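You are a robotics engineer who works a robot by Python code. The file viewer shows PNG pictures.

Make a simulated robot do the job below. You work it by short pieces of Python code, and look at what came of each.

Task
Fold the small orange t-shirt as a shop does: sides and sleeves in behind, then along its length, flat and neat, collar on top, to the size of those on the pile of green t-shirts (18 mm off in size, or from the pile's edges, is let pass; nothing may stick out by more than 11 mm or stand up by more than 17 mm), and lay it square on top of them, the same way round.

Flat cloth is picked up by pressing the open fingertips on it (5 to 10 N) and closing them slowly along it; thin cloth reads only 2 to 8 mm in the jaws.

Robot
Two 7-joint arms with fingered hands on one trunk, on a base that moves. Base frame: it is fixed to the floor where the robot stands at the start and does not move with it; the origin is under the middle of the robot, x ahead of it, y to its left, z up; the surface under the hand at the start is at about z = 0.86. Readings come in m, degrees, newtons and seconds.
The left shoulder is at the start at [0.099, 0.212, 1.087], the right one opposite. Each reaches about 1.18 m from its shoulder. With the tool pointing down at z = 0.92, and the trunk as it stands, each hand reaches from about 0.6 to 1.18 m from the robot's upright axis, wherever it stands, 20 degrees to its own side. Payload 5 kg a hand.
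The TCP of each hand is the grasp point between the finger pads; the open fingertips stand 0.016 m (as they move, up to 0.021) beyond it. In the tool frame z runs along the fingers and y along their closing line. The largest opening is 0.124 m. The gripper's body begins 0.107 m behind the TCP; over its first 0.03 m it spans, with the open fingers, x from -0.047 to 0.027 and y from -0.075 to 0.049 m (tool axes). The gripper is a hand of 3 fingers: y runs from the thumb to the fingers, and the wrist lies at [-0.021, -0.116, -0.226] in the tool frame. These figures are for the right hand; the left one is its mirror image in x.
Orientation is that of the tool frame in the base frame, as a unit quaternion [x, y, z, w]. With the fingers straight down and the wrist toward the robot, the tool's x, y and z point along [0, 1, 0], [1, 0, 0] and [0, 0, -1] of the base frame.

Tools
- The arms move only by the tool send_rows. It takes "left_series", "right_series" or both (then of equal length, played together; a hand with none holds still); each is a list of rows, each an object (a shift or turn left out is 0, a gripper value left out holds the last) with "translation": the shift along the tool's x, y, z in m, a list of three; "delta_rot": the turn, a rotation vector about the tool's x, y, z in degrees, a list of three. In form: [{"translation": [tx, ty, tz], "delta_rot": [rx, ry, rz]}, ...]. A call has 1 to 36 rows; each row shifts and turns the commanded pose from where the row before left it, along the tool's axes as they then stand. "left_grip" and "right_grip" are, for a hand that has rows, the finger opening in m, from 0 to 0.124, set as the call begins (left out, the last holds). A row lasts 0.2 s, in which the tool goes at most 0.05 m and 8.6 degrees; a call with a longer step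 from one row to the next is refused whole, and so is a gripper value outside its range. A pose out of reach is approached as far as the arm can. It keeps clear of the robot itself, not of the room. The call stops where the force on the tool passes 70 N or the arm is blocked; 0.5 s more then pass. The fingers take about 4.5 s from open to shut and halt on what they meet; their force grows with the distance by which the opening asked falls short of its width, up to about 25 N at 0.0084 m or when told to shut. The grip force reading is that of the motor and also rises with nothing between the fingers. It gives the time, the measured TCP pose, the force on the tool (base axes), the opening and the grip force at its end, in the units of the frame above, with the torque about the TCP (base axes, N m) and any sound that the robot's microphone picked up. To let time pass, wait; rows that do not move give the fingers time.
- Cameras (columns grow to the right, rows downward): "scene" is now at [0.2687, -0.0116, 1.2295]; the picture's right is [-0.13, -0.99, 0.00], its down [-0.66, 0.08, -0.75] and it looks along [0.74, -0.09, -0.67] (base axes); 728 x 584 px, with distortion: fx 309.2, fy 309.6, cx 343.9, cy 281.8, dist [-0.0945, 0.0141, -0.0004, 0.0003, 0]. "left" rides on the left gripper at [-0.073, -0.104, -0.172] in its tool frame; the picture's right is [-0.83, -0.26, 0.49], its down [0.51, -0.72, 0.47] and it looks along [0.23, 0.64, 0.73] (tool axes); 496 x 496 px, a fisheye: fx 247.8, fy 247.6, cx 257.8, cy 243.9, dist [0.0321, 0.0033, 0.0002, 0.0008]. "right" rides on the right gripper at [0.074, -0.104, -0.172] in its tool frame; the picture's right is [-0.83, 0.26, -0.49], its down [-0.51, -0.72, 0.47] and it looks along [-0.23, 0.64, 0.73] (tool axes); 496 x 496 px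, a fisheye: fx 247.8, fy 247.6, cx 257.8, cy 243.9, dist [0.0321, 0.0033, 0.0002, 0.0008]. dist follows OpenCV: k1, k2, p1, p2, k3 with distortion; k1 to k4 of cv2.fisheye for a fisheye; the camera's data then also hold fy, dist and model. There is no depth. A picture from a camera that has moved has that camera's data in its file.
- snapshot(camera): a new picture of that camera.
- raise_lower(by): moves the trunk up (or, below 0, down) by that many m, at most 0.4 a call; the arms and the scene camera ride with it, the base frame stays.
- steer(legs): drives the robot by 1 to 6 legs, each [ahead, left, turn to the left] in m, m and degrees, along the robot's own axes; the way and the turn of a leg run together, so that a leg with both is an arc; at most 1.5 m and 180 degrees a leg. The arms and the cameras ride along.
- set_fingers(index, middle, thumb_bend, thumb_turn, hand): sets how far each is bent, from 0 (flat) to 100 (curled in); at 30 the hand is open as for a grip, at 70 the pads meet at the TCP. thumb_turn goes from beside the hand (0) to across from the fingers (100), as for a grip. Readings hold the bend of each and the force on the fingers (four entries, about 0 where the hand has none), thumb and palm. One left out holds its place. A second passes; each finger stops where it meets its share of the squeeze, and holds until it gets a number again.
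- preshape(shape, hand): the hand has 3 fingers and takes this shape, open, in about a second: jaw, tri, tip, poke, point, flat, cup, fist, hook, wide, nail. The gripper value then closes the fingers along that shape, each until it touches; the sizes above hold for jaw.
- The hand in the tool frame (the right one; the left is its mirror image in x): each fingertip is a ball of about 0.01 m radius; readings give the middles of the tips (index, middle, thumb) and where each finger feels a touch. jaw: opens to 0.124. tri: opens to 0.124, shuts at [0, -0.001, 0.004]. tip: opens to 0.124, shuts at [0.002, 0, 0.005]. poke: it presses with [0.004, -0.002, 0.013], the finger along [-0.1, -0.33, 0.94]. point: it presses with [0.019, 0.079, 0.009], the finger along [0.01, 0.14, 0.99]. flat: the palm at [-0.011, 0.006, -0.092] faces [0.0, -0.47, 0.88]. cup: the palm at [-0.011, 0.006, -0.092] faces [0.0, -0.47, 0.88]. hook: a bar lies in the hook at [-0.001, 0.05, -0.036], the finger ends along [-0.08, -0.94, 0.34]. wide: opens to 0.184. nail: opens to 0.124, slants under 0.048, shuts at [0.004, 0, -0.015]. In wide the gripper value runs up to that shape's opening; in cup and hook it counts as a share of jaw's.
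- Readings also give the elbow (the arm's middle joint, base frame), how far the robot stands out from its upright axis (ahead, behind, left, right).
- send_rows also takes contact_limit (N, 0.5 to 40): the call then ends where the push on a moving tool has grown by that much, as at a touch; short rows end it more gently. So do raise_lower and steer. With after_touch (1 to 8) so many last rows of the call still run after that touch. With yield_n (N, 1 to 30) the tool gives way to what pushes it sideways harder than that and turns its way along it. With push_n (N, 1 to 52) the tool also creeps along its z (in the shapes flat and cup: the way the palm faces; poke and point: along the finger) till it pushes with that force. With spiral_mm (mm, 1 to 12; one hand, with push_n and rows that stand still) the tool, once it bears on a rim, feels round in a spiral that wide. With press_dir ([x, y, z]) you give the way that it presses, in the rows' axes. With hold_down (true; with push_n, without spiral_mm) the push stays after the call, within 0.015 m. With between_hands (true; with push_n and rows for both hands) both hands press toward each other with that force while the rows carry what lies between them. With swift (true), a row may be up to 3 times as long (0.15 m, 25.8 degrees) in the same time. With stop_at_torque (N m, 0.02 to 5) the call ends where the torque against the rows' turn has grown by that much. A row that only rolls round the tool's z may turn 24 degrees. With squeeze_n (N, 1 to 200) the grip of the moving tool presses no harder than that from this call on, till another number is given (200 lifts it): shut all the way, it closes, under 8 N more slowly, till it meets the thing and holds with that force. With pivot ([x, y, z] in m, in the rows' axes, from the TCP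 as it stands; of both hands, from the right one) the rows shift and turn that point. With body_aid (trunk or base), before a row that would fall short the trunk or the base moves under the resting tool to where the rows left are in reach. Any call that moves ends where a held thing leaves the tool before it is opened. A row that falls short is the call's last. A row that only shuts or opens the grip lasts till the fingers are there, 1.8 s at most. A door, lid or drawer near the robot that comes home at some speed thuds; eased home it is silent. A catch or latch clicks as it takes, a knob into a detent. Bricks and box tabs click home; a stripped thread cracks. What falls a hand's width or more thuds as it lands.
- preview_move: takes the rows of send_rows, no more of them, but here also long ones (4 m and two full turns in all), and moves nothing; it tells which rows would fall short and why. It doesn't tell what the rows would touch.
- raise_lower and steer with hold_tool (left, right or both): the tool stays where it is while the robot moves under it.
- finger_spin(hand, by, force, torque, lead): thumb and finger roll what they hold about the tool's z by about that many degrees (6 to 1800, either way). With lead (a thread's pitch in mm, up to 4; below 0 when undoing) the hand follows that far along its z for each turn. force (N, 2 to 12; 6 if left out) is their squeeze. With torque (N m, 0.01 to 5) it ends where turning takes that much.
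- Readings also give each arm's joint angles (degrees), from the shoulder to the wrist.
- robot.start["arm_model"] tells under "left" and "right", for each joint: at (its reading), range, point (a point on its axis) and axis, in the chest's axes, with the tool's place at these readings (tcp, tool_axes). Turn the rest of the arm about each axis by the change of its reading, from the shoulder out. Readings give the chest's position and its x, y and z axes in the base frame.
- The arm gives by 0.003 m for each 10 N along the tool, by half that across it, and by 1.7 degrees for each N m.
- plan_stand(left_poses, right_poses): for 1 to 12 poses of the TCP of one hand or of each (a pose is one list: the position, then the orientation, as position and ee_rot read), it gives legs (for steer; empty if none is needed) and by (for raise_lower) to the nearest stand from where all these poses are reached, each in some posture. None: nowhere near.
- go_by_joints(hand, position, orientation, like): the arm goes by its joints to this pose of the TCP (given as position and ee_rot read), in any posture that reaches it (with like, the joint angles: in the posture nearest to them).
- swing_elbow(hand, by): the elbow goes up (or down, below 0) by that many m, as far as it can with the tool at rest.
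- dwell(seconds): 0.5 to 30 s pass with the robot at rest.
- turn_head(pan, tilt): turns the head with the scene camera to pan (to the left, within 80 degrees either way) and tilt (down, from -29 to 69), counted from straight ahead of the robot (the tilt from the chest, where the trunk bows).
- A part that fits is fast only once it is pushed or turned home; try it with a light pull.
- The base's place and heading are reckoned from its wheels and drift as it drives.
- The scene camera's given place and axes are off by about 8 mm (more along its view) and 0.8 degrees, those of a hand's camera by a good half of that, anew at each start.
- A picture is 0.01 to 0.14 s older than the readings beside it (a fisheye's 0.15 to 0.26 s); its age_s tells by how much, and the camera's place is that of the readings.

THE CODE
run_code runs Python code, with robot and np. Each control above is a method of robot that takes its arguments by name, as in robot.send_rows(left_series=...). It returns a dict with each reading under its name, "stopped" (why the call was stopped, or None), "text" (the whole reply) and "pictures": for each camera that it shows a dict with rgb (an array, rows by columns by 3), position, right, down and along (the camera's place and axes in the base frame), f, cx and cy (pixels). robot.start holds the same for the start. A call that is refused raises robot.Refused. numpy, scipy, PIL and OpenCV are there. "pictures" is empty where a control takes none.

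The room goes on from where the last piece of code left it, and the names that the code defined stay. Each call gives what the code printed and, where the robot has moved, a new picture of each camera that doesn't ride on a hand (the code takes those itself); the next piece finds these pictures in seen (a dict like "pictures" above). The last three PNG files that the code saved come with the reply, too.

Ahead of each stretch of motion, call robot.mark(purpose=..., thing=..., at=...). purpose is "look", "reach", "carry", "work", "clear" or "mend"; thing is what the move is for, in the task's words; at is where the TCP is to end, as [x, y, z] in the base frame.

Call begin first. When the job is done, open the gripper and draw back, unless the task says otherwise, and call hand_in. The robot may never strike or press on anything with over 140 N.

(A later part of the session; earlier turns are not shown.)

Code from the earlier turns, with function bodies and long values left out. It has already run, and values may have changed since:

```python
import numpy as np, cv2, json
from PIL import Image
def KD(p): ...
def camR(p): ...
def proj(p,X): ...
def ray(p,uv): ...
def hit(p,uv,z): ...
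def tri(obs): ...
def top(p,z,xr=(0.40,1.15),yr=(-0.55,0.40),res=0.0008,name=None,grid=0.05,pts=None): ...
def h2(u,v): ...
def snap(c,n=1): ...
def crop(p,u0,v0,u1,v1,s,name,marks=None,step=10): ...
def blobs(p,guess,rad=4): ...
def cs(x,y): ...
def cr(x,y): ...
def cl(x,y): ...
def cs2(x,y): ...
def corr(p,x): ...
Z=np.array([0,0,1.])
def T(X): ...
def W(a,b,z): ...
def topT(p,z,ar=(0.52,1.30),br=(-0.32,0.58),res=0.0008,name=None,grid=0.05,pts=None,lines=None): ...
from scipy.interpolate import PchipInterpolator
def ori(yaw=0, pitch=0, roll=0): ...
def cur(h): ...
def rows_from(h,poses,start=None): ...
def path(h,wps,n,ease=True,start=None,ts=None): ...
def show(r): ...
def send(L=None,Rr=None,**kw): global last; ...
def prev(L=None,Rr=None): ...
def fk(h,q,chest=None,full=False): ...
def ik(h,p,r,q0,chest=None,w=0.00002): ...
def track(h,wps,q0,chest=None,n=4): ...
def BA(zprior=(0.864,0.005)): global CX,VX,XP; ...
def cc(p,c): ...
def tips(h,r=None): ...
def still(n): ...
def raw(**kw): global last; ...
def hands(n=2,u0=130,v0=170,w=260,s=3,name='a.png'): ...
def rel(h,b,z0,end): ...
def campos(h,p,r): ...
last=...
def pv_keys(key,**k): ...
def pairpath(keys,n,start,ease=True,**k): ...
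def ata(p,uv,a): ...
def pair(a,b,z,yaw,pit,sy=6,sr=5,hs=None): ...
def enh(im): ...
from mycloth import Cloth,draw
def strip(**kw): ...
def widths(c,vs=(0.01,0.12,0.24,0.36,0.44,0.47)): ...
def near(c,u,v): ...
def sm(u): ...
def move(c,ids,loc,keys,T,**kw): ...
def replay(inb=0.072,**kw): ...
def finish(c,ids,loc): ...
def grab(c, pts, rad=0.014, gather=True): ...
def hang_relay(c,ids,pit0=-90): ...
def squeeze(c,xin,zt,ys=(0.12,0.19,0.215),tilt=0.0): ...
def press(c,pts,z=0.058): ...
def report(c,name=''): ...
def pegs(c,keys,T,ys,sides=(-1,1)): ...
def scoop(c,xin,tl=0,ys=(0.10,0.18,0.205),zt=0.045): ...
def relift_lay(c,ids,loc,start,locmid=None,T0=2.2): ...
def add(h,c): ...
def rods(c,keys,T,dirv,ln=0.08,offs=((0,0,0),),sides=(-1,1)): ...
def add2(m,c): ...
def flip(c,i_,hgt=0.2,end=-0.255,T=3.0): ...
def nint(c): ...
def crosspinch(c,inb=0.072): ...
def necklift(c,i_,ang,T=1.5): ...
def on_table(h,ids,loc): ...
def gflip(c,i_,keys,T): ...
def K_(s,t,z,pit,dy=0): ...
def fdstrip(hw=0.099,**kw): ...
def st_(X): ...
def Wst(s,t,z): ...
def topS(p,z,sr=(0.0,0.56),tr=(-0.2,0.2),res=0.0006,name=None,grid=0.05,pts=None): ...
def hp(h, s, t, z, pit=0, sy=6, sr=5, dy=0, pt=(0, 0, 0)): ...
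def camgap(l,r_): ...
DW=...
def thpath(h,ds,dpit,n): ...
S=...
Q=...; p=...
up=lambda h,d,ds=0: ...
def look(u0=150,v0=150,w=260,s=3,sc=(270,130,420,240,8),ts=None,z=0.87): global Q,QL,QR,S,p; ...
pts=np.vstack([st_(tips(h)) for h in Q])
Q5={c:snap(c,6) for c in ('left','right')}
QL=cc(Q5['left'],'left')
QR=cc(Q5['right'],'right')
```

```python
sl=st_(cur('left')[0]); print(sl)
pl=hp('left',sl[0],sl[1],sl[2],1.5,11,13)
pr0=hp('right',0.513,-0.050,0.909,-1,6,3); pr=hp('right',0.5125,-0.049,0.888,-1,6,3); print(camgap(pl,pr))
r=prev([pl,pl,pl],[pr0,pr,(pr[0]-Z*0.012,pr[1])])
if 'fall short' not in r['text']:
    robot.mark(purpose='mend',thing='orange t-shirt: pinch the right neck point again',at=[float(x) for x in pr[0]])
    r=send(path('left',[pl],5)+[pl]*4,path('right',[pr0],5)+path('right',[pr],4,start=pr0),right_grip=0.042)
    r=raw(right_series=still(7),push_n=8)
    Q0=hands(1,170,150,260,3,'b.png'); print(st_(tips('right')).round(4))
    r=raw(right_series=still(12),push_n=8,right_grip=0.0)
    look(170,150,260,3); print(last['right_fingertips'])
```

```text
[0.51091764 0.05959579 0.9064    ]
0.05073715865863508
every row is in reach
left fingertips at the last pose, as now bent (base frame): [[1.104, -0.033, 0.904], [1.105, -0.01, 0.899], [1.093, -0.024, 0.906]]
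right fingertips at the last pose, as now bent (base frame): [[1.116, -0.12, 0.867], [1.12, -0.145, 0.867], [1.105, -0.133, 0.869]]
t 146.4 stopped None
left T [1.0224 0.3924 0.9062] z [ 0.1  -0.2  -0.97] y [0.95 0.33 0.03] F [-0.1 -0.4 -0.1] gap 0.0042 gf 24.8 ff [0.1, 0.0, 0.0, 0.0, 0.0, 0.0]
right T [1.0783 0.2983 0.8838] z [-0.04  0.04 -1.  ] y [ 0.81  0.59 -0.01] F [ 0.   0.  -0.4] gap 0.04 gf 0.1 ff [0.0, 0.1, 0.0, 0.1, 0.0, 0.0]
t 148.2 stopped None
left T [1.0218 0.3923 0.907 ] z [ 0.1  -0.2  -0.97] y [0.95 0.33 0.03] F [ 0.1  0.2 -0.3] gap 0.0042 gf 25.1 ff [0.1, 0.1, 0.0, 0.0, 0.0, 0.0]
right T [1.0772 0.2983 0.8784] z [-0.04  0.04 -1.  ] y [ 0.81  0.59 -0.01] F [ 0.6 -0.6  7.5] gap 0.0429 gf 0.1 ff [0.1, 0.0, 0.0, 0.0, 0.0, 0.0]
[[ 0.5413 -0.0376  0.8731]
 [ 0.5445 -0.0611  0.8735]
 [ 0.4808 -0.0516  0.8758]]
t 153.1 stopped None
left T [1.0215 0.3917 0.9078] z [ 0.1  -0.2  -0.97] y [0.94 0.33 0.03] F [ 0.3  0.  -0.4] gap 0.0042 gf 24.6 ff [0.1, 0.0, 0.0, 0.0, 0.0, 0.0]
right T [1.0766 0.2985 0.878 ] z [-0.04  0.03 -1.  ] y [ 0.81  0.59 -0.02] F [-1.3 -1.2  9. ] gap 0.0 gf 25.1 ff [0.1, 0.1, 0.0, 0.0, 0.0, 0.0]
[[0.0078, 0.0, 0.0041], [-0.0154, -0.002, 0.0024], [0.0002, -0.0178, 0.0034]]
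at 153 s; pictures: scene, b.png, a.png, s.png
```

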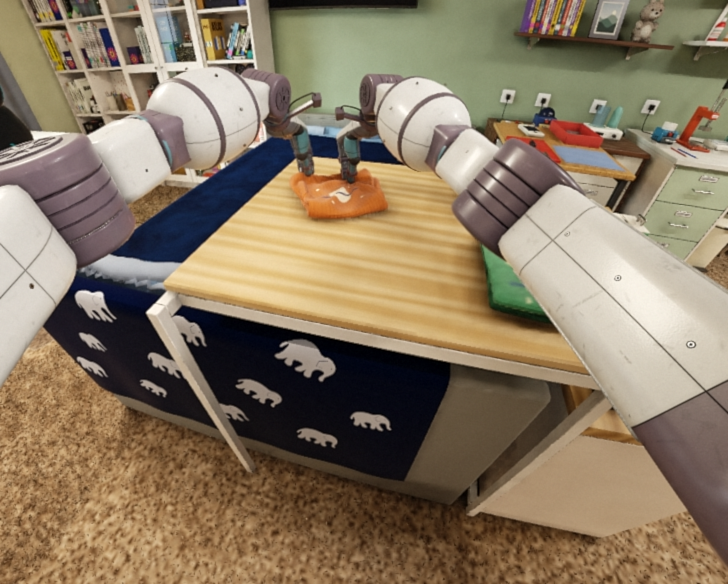

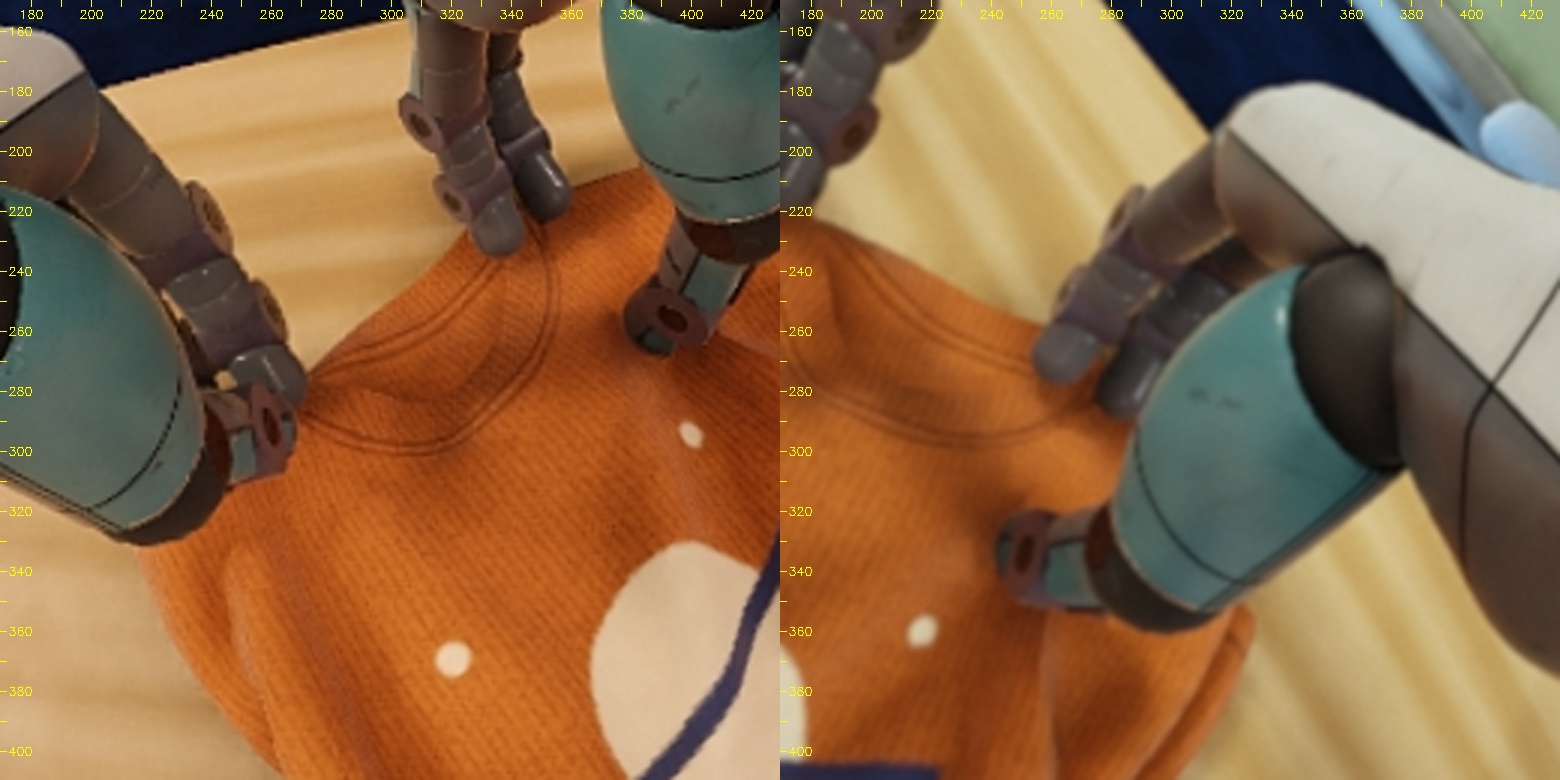

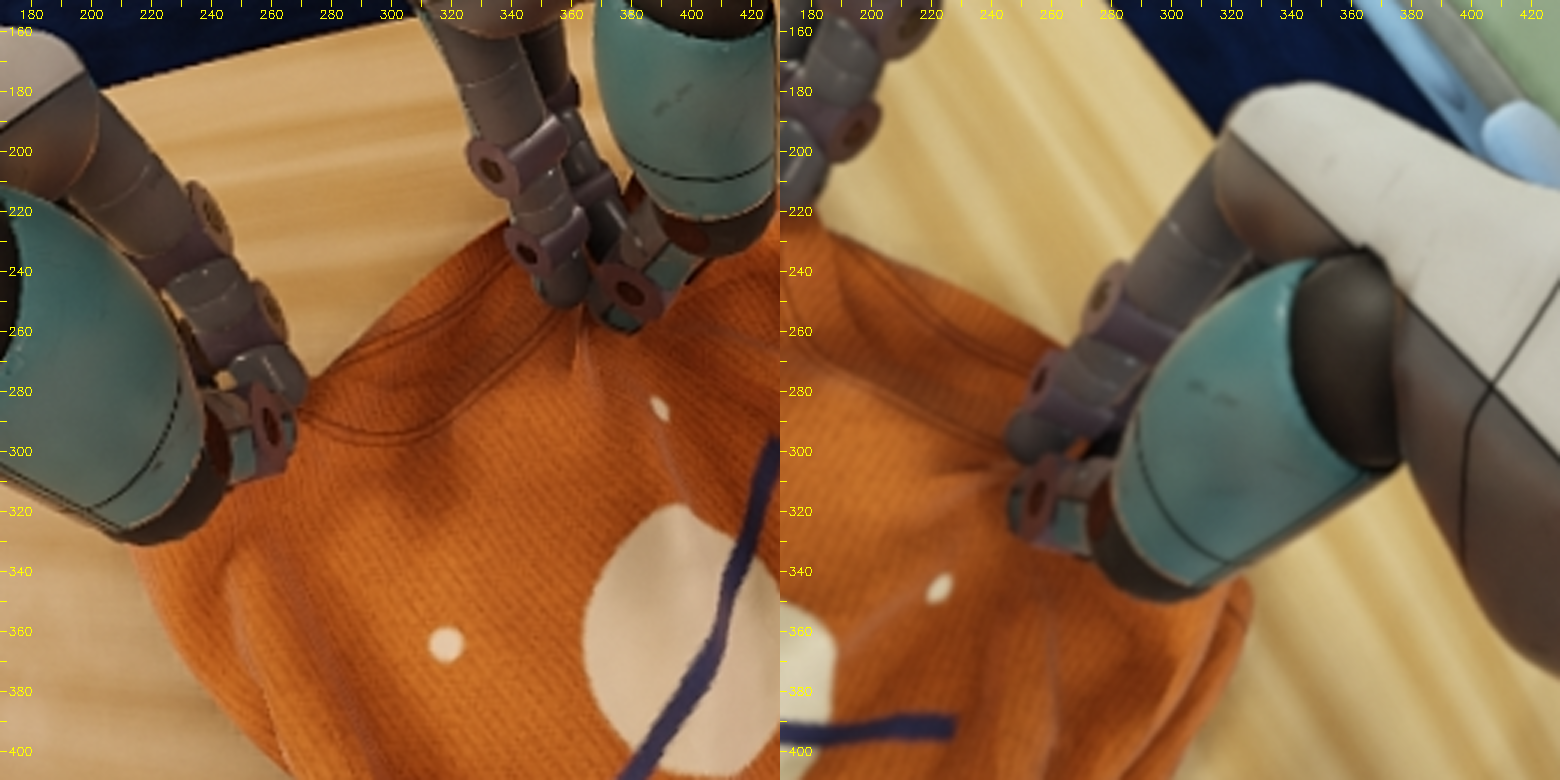

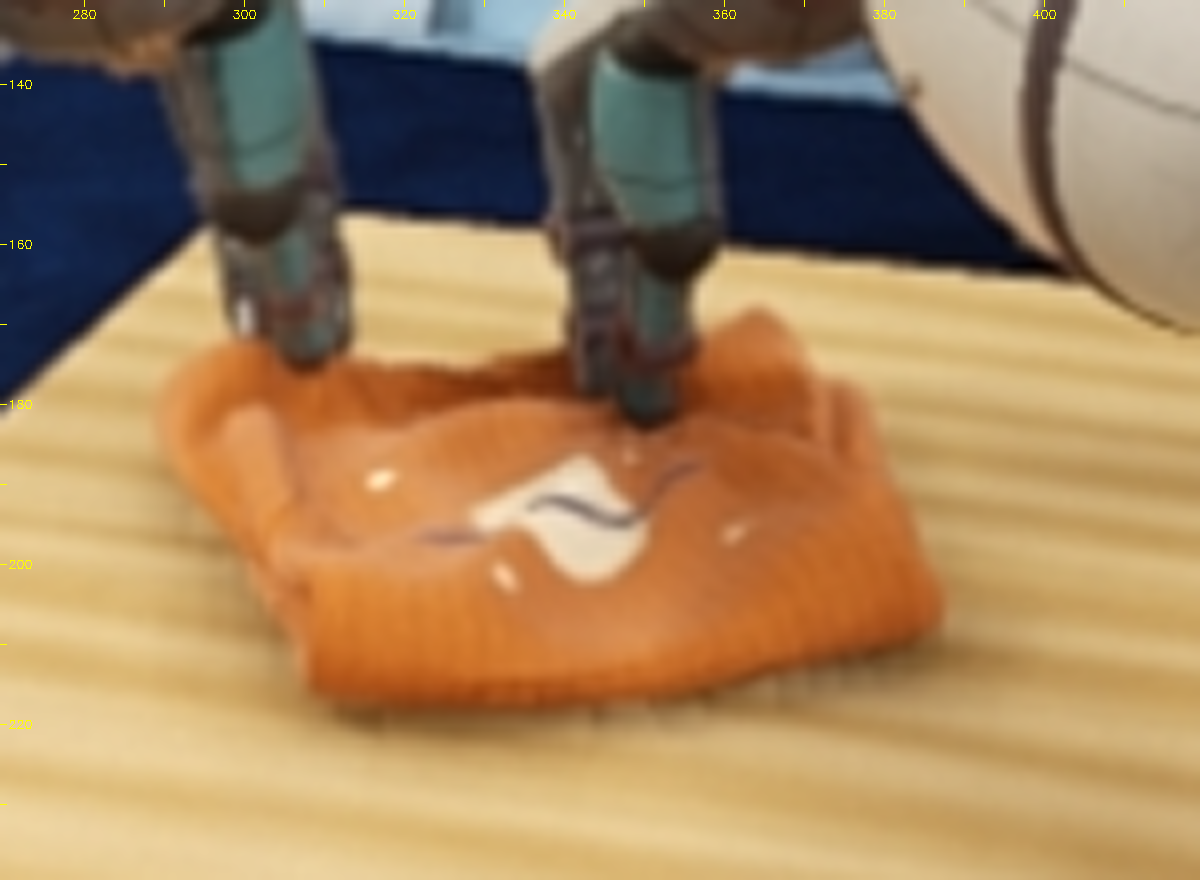

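```python
robot.mark(purpose='mend',thing='orange t-shirt: turn the collar half open',at=[float(x) for x in Wst(0.465,0,0.96)])
pl=hp('left',0.470,0.058,0.96,0,11,9); pr=hp('right',0.468,-0.050,0.96,0,11,7); print(camgap(pl,pr))
r=send(path('left',[pl],10),path('right',[up('right',0.03,-0.006),pr],10))
look(110,130,340,2,sc=(270,110,420,240,8))
```

```text
0.05220996589821852
t 155.6 stopped None
left T [0.9885 0.371  0.9589] z [ 0.05 -0.15 -0.99] y [ 0.94  0.33 -0.  ] F [ 0.6 -0.1 -0.6] gap 0.0042 gf 24.9 ff [0.0, 0.0, 0.1, 0.0, 0.0, 0.0]
right T [1.0415 0.2762 0.95  ] z [-0.08  0.1  -0.99] y [0.76 0.66 0.  ] F [ 0.2  0.4 -0.9] gap 0.0 gf 25.2 ff [0.0, 0.0, 0.1, 0.0, 0.0, 0.1]
at 156 s; pictures: scene, a.png, s.png
```

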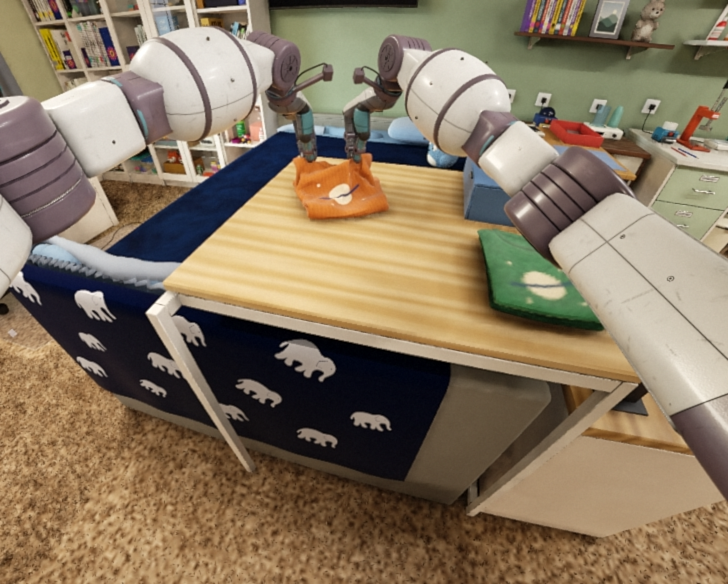

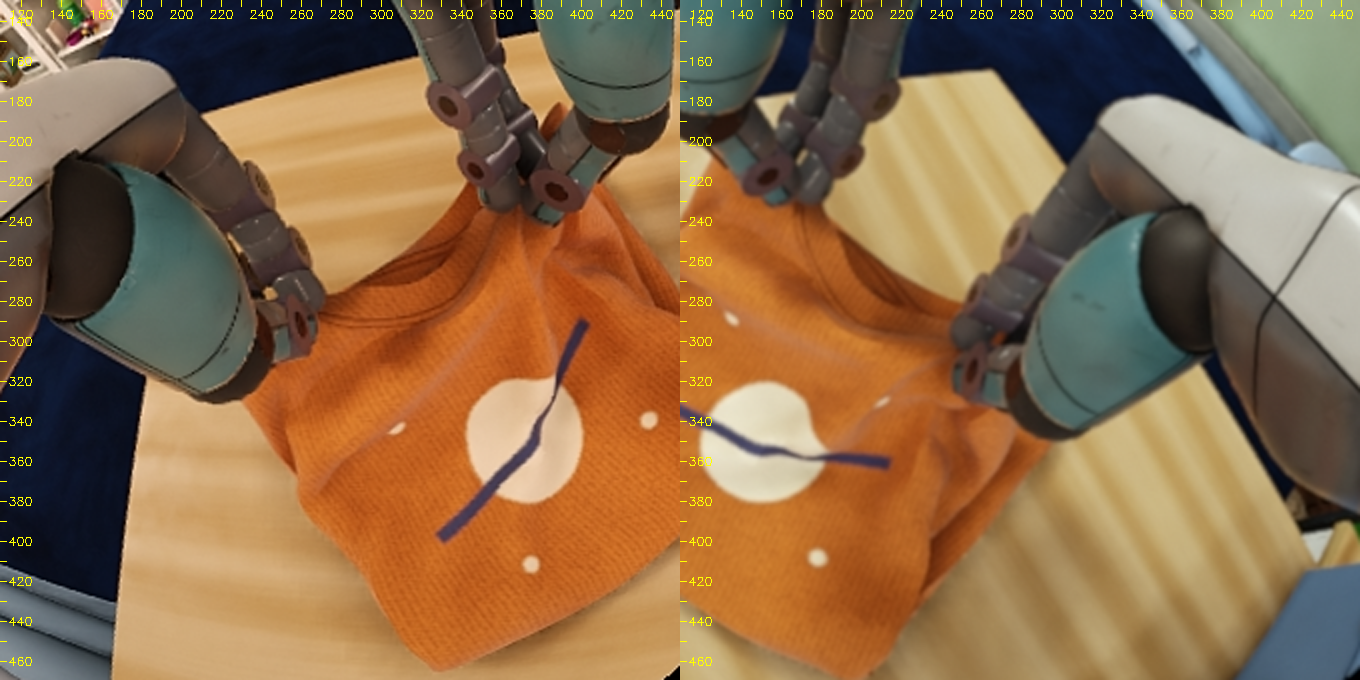

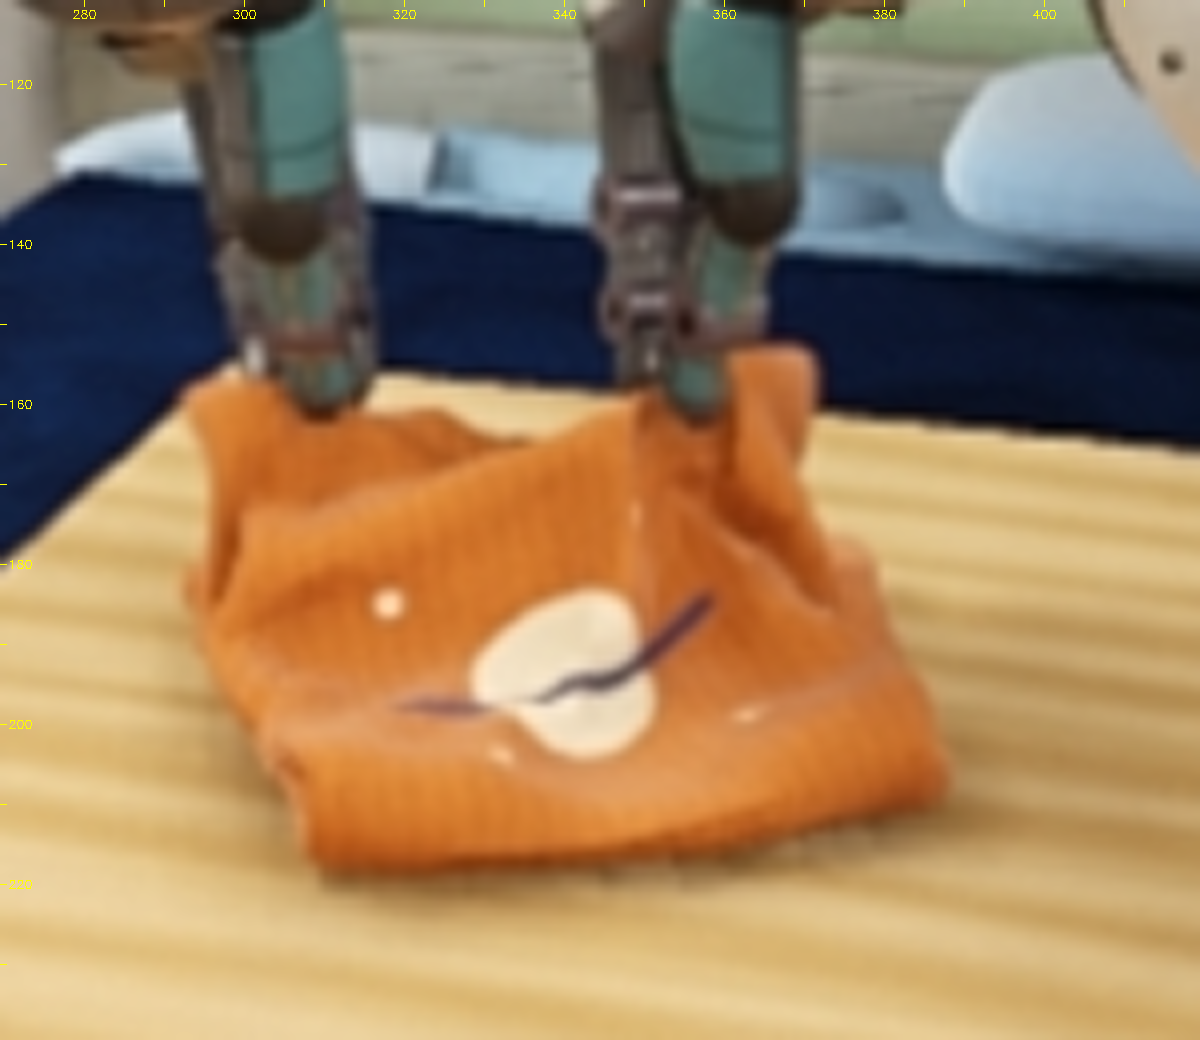

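```python
import time,os
print(os.cpu_count())
t0=time.time()
hh,cp_,ids0,loc0=replay(mu_c=0.9,mu_t=0.35); ct=on_table(hh,ids0,loc0); report(ct,'table'); print(time.time()-t0)
Image.fromarray(draw(ct)).save('a.png')
```

```text
2
table y -16 253 x -137 114 collar [184, 186, 211, 236, 244] hem [189, 215, 228, 228, 208] top med/max 19 55
10.596882581710815
at 156 s; pictures: a.png
```

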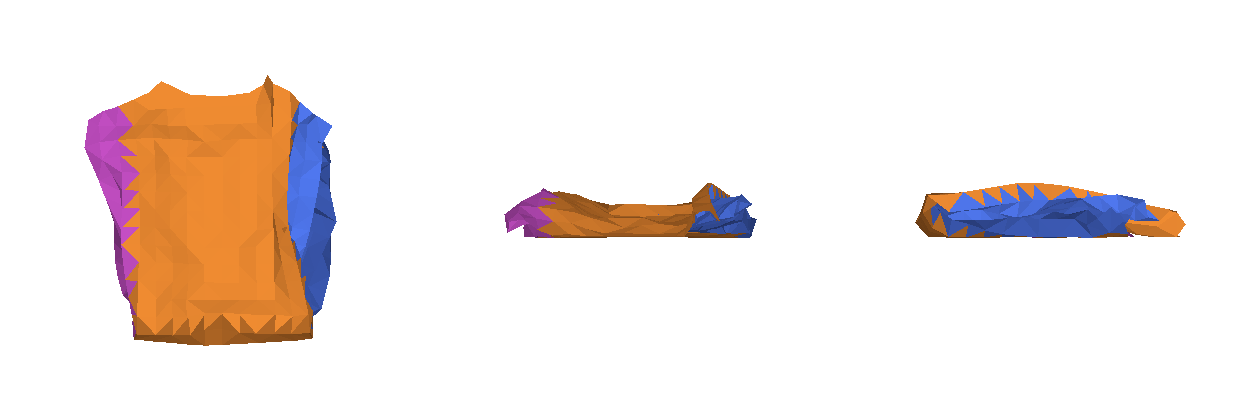

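```python
def pinpath(c,ids,keys,T):
    # keys: list of arrays (len(ids),3)
    K=np.array([c.x[ids].copy()]+[np.array(k,float) for k in keys]); d=np.linalg.norm(np.diff(K.mean(1),axis=0),axis=1)+1e-4
    f=PchipInterpolator(np.r_[0,np.cumsum(d)]/d.sum(),K); tab=f(np.clip(sm(np.linspace(0,1,2001)),0,1))
    def pin(u):
        q=u*2000; i=min(int(q),1999); return ids,tab[i]+(tab[i+1]-tab[i])*(q-i)
    c.run(T,pin)
gi=np.array([near(ct,-0.06,0.465),near(ct,0.056,0.435)]); print(ct.uv[gi],ct.x[gi])
yh=ct.x[ct.uv[:,1]<0.001][:,1].mean(); print(yh)
ims=[]
for hg in (0.11,0.15,0.19):
    c=ct.copy(); vL,vR=c.uv[gi,1]; dv=vL-vR
    def kk(y,z,th): # th: direction of the cloth toward the grip, 0=+y, 90=up,180=-y
        t=np.radians(th); return [(-0.055,y+dv/2*np.cos(t),z+dv/2*np.sin(t)),(0.055,y-dv/2*np.cos(t),z-dv/2*np.sin(t))]
    Lm=(vL+vR)/2; yf=yh-(Lm-hg)
    pinpath(c,gi,[kk(0.175,0.085,30),kk(0.11,hg*0.9,60),kk((yf+0.11)/2,hg,85),kk(yf-0.01,hg,100),kk(yh-Lm+0.035,hg*0.55,140),kk(yh-Lm+0.003,0.02,175)],4.0); c.run(0.8)
    ims.append(draw(c,span=0.56,size=400)); 
    print(hg,[round(np.ptp(c.x[abs(c.uv[:,1]-v)<0.02,0])*1000) for v in (0.02,0.1,0.2,0.3,0.38,0.45)],c.x[:,2].max().round(3),c.x[:,1].min().round(3),c.x[:,1].max().round(3))
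Image.fromarray(np.vstack(ims)).save('a.png')
```

```text
[[-0.054  0.468]
 [ 0.054  0.432]] [[-0.05549332  0.2193714   0.00194909]
 [ 0.05248375  0.18953226  0.0169975 ]]
0.18913416764263516
0.11 [247, 227, 201, 206, 174, 142] 0.051 -0.302 0.181
0.15 [250, 234, 217, 194, 147, 106] 0.046 -0.289 0.198
0.19 [231, 222, 210, 207, 171, 115] 0.05 -0.295 0.189
at 156 s; pictures: a.png
```

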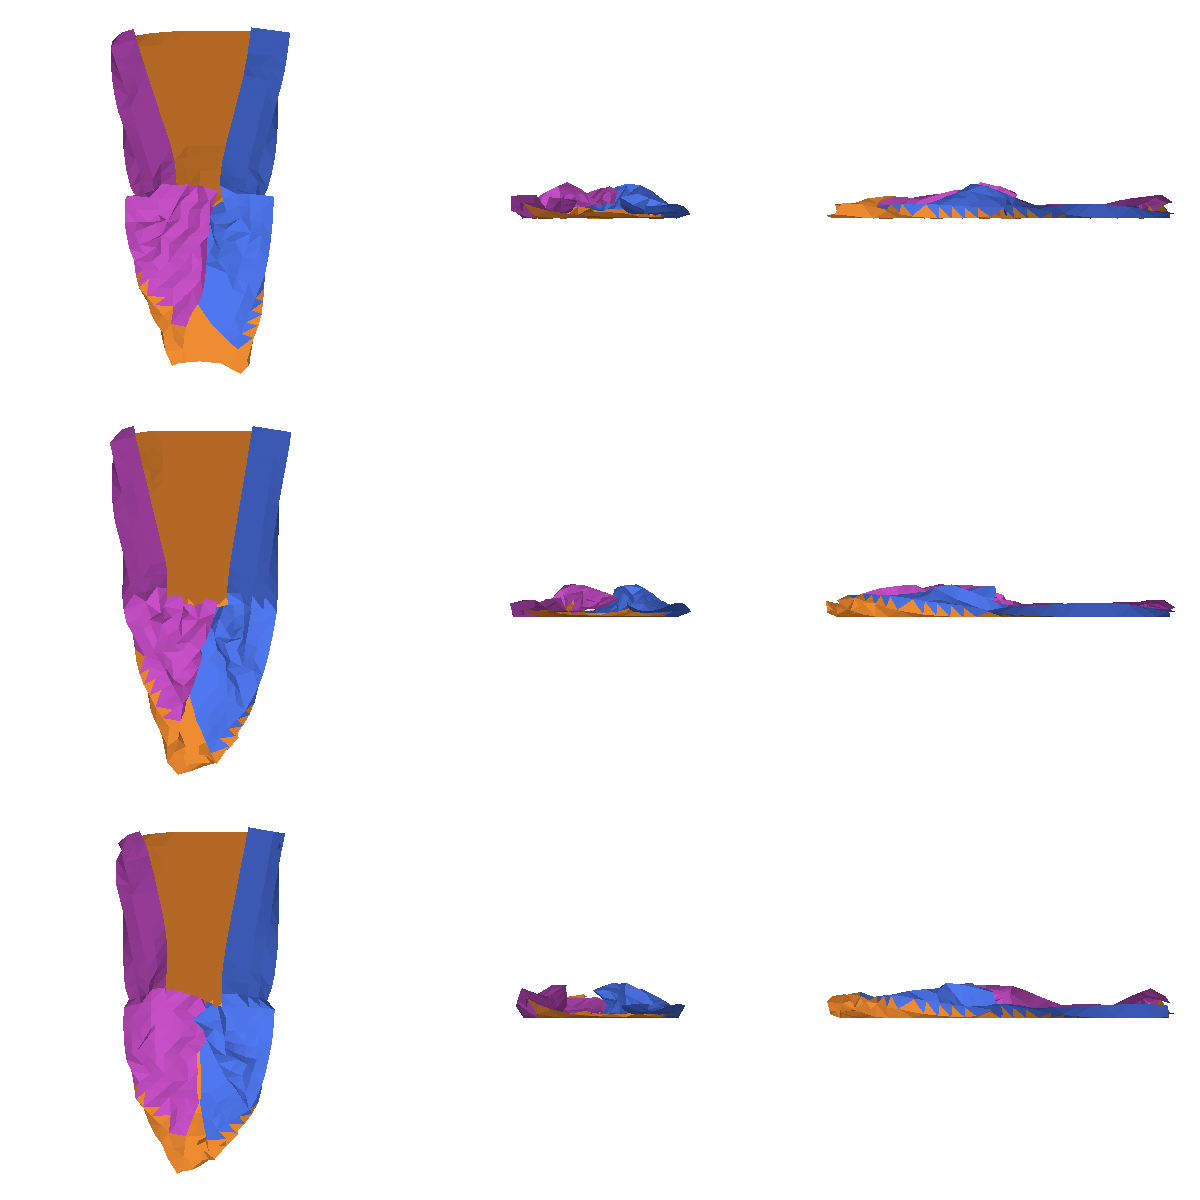

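```python
def fk2(s,z,th,pit,dv=0.022,sy=10,sr=8,tl=0.058,tr=-0.050):
    t=np.radians(th)
    return hp('left',s+dv/2*np.cos(t),tl,z+dv/2*np.sin(t),pit,sy,sr),hp('right',s-dv/2*np.cos(t),tr,z-dv/2*np.sin(t),pit,sy,sr)
KK=[fk2(0.40,0.985,55,3),fk2(0.30,0.992,85,10),fk2(0.19,0.987,105,17),fk2(0.105,0.945,140,22),fk2(0.052,0.899,172,25)]
print([round(camgap(*k),3) for k in KK])
ts=np.cumsum([0.075,0.1,0.11,0.095,0.07]); ts=ts/ts[-1]
L_=path('left',[k[0] for k in KK],28,ts=ts); R_=path('right',[k[1] for k in KK],28,ts=ts)
print(min(camgap(a,b) for a,b in zip(L_,R_)))
r=prev(L_,R_)
```

```text
[np.float64(0.054), np.float64(0.054), np.float64(0.054), np.float64(0.054), np.float64(0.053)]
0.05300680871887772
every row is in reach
left fingertips at the last pose, as now bent (base frame): [[0.64, -0.099, 0.902], [0.641, -0.076, 0.901], [0.628, -0.091, 0.901]]
right fingertips at the last pose, as now bent (base frame): [[0.665, -0.185, 0.89], [0.67, -0.207, 0.889], [0.652, -0.197, 0.884]]
at 156 s; pictures: scene
```

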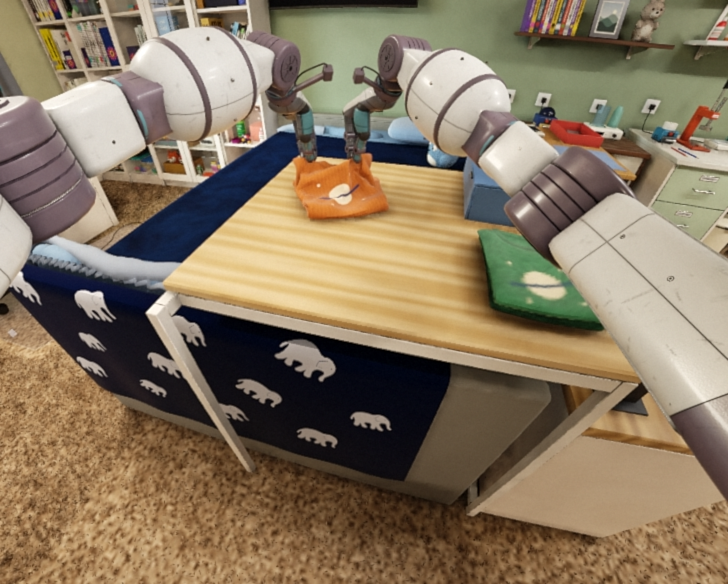

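```python
robot.mark(purpose='mend',thing='orange t-shirt: turn the collar half open, face down',at=[float(x) for x in Wst(0.052,0,0.899)])
r=send(L_,R_)
look(60,20,390,2,sc=(250,150,490,330,5),ts=((-0.05,0.55),(-0.2,0.2),0.0007),z=0.875)
```

```text
t 162.0 stopped None
left T [0.6164 0.1548 0.901 ] z [ 0.41  0.08 -0.91] y [0.86 0.3  0.41] F [ 0.7  0.1 -0.3] gap 0.0042 gf 25.3 ff [0.0, 0.0, 0.0, 0.0, 0.0, 0.0]
right T [0.6888 0.0732 0.8934] z [ 0.27  0.32 -0.91] y [0.69 0.6  0.42] F [ 0.1  0.3 -0.5] gap 0.0 gf 25.5 ff [0.1, 0.0, 0.0, 0.1, 0.1, 0.1]
at 162 s; pictures: scene, a.png, s.png, b.png
```

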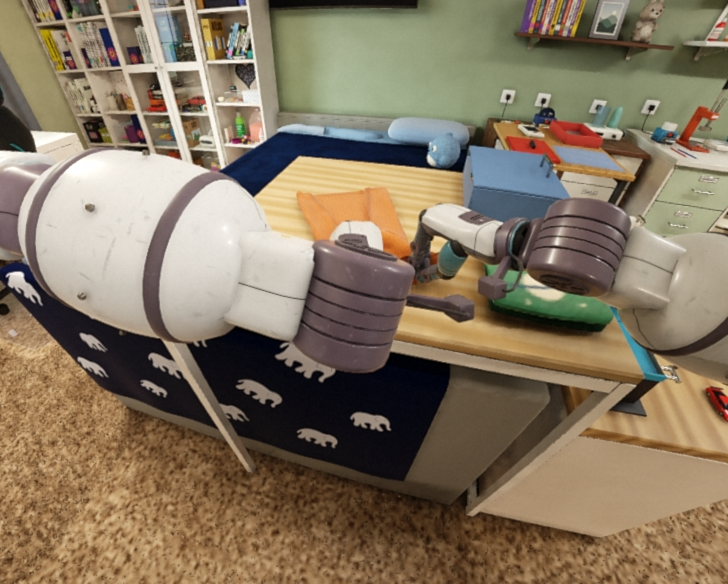

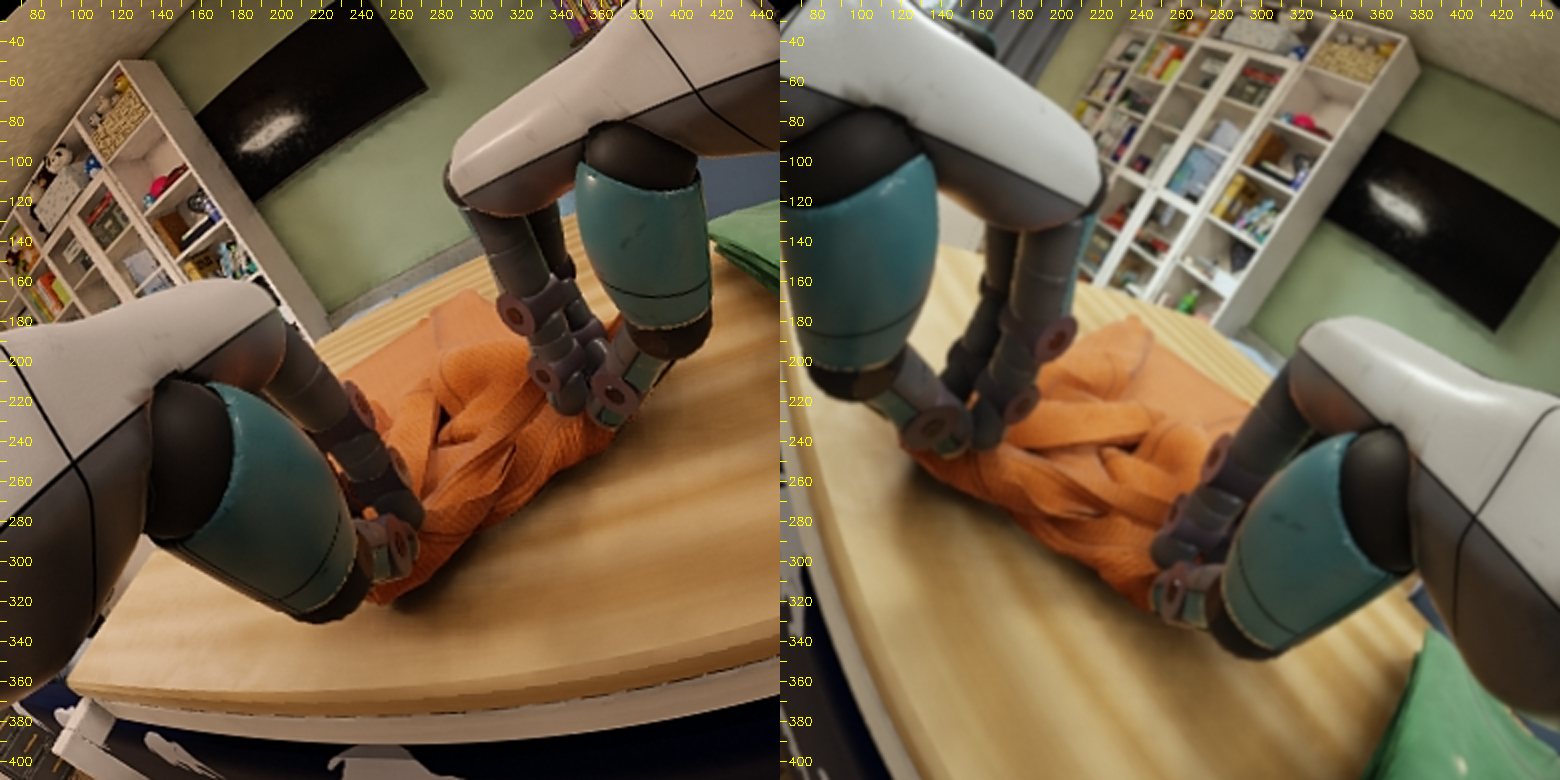

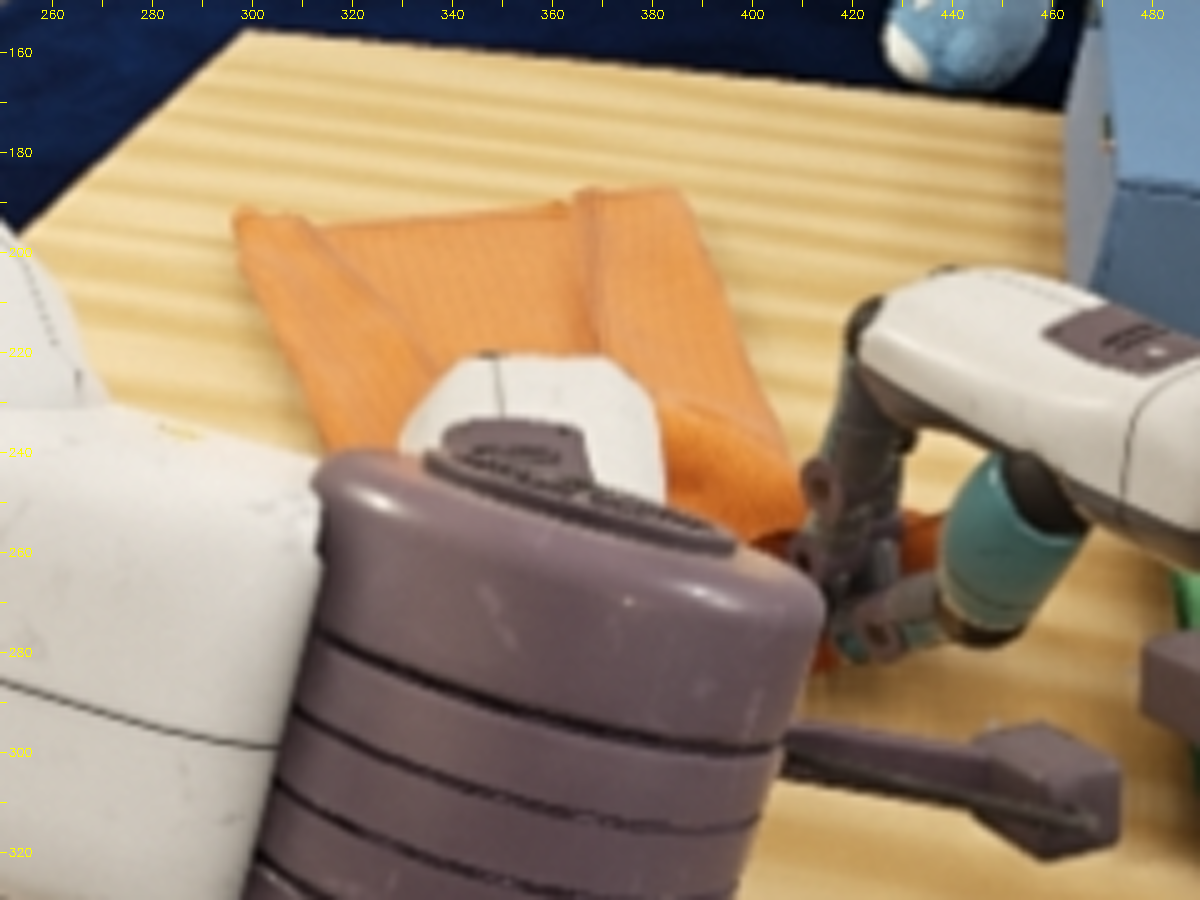

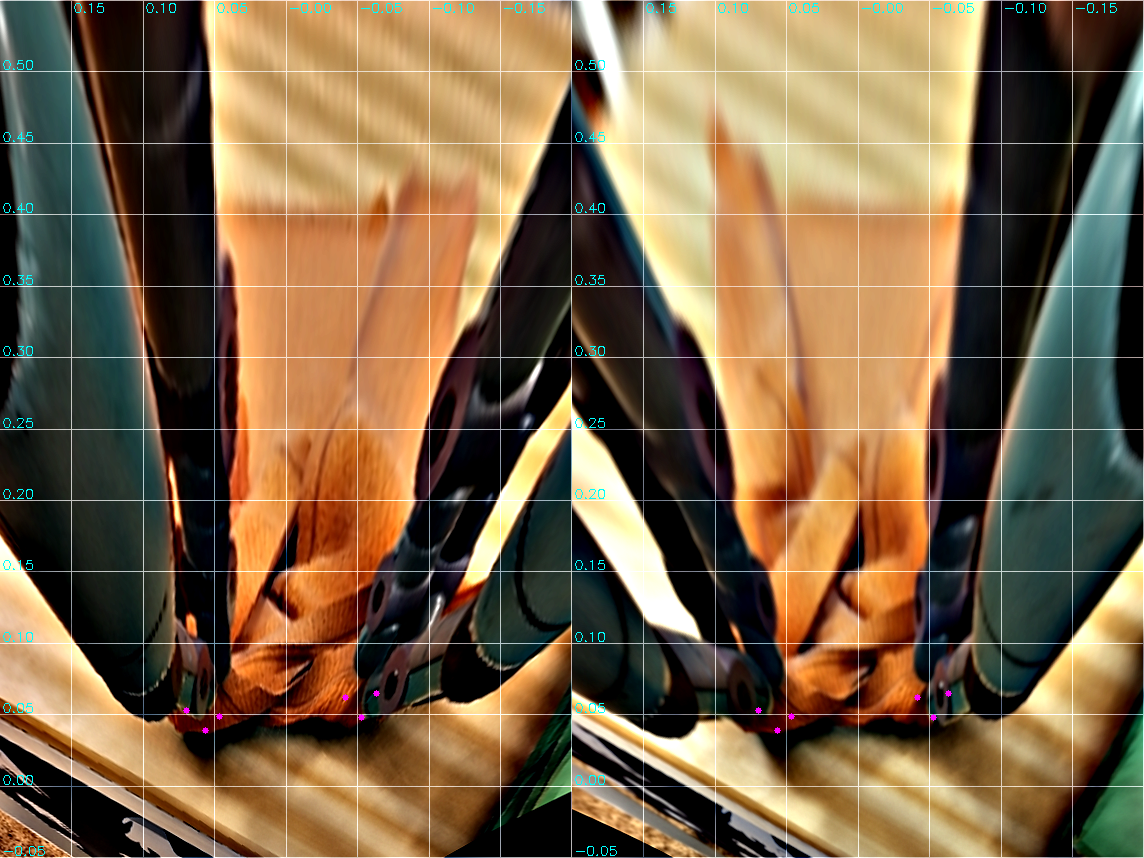

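```python
print(last['left_joint angles'],last['right_joint angles'])
for pit in (35,45,55,65):
  for s_,z_ in ((0.06,0.93),):
    k=fk2(s_,z_,165,pit)
    r=robot.preview_move(left_series=rows_from('left',[k[0]]),right_series=rows_from('right',[k[1]])); print(pit,s_,z_,[l for l in r['text'].split('\n') if 'fingertips' not in l])
print({h:[j['range'] for j in robot.start['arm_model'][h]['joints']] if 'joints' in robot.start['arm_model'][h] else robot.start['arm_model'][h] for h in ('left','right')})
Q5={c:snap(c,6) for c in ('left','right')}
Image.fromarray(np.hstack([enh(crop(Q5['left'],220,170,390,340,5,None)),enh(crop(Q5['right'],115,170,285,340,5,None))])).save('a.png')
```

```text
[132.8, 24.5, -101.0, 134.5, 29.6, -96.4, 108.9] [79.2, 69.8, -44.5, 137.7, 37.5, -54.6, 53.0]
35 0.06 0.93 ['every row is in reach']
45 0.06 0.93 ['every row is in reach']
55 0.06 0.93 ['every row is in reach']
65 0.06 0.93 ['every row is in reach']
{'left': {'at': [133.63, 49.71, -66.44, 117.55, 73.44, -98.08, 62.61], 'range': [[-66.0, 170.0], [-23.0, 147.0], [-147.0, 147.0], [2.0, 144.0], [-164.0, 164.0], [-115.0, 115.0], [-172.0, 172.0]], 'point': [[0.02, 0.1279, 0.0], [0.02, 0.2117, 0.0], [0.0872, 0.3212, 0.064], [0.2522, 0.5553, 0.2412], [0.2692, 0.4456, 0.3357], [0.2655, 0.1819, 0.4792], [0.3182, 0.1814, 0.4635]], 'axis': [[0.0, -1.0, 0.0], [-0.69, 0.0, 0.7238], [-0.4681, -0.7627, -0.4462], [0.8531, -0.2585, -0.4531], [0.0124, 0.8784, -0.4778], [-0.2568, -0.459, -0.8505], [-0.9585, 0.0084, 0.2848]], 'slides': [False, False, False, False, False, False, False], 'tcp': [0.4924, 0.1585, 0.3666], 'tool_axes': [[0.0084, 1.0, -0.0013], [0.8044, -0.006, 0.5941], [0.5941, -0.006, -0.8044]]}, 'right': {'at': [131.65, 67.51, -60.03, 124.24, -99.1, 96.94, -127.05], 'range': [[-66.0, 170.0], [-23.0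, 147.0], [-147.0, 147.0], [2.0, 144.0], [-164.0, 164.0], [-115.0, 115.0], [-172.0, 172.0]], 'point': [[0.02, -0.128, 0.0], [0.02, -0.2117, 0.0], [0.061, -0.3443, 0.0365], [0.1663, -0.6419, 0.1541], [0.1885, -0.5504, 0.2655], [0.2063, -0.312, 0.4472], [0.2589, -0.312, 0.431]], 'axis': [[0.0, -1.0, 0.0], [0.6645, 0.0, -0.7473], [0.2858, -0.924, 0.2542], [-0.9206, -0.1911, 0.3407], [0.0592, 0.7938, 0.6052], [-0.2356, 0.6003, -0.7643], [0.9558, 0.0007, -0.2941]], 'slides': [False, False, False, False, False, False, False], 'tcp': [0.4323, -0.2906, 0.3324], 'tool_axes': [[-0.0015, 1.0, -0.0024], [0.8101, 0.0026, 0.5863], [0.5863, -0.0011, -0.8101]]}}
at 162 s; pictures: scene, a.png
```

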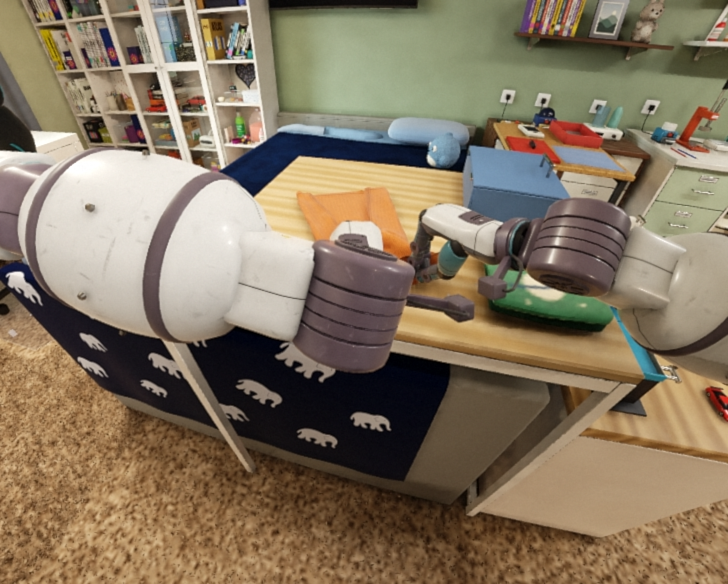

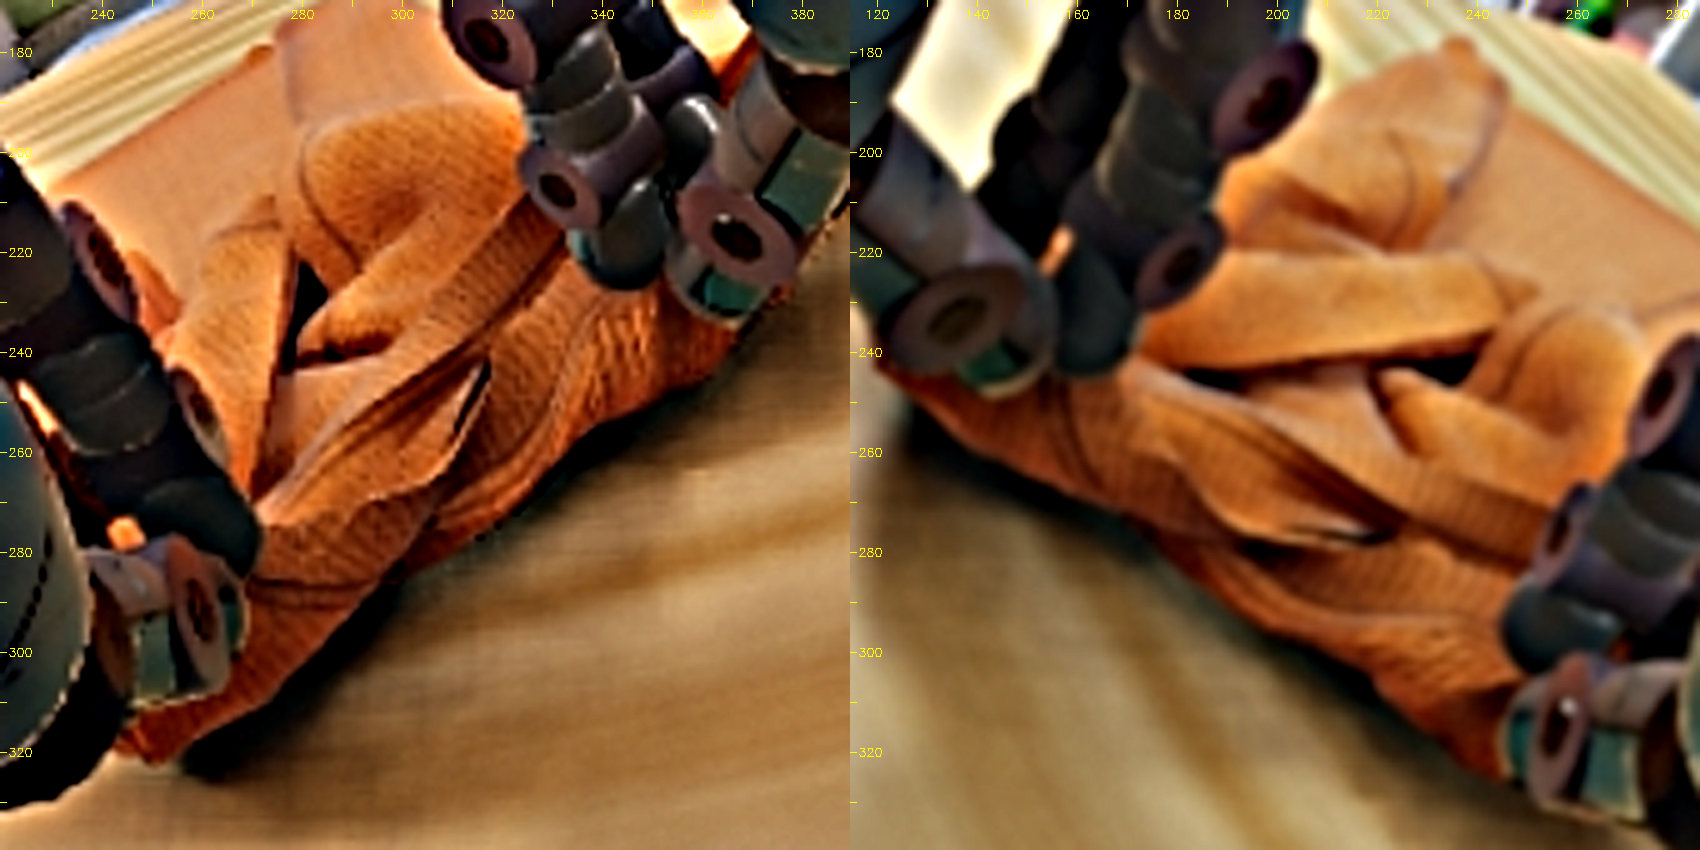

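```python
k1=fk2(0.062,0.932,165,55); print(camgap(*k1))
k2=fk2(0.025,0.965,165,50); k3=fk2(0.04,1.04,165,28,tl=0.07,tr=-0.06); k4=fk2(0.15,1.07,90,0,dv=0,tl=0.10,tr=-0.10,sy=6,sr=5)
L1=path('left',[k1[0]],9); R1=path('right',[k1[1]],9)
L2=path('left',[k2[0],k3[0],k4[0]],16,start=k1[0]); R2=path('right',[k2[1],k3[1],k4[1]],16,start=k1[1])
r=prev(L1+L2,R1+R2); print(min(camgap(a,b) for a,b in zip(L1+L2,R1+R2)))
```

```text
0.05322625286570341
right hand would fall short: row 11, 12, 13 (row 11: joint 4 at its end (1 is at the shoulder); short by 0.007 m and 1.0 degrees; another posture of the arm reaches the last pose; with body_aid the robot looks for a place from which the rows are in reach)
left fingertips at the last pose, as now bent (base frame): [[0.742, -0.041, 1.068], [0.74, -0.017, 1.066], [0.729, -0.033, 1.071]]
right fingertips at the last pose, as now bent (base frame): [[0.757, -0.222, 1.063], [0.76, -0.246, 1.062], [0.743, -0.234, 1.063]]
0.05231300753751068
at 162 s; pictures: scene
```

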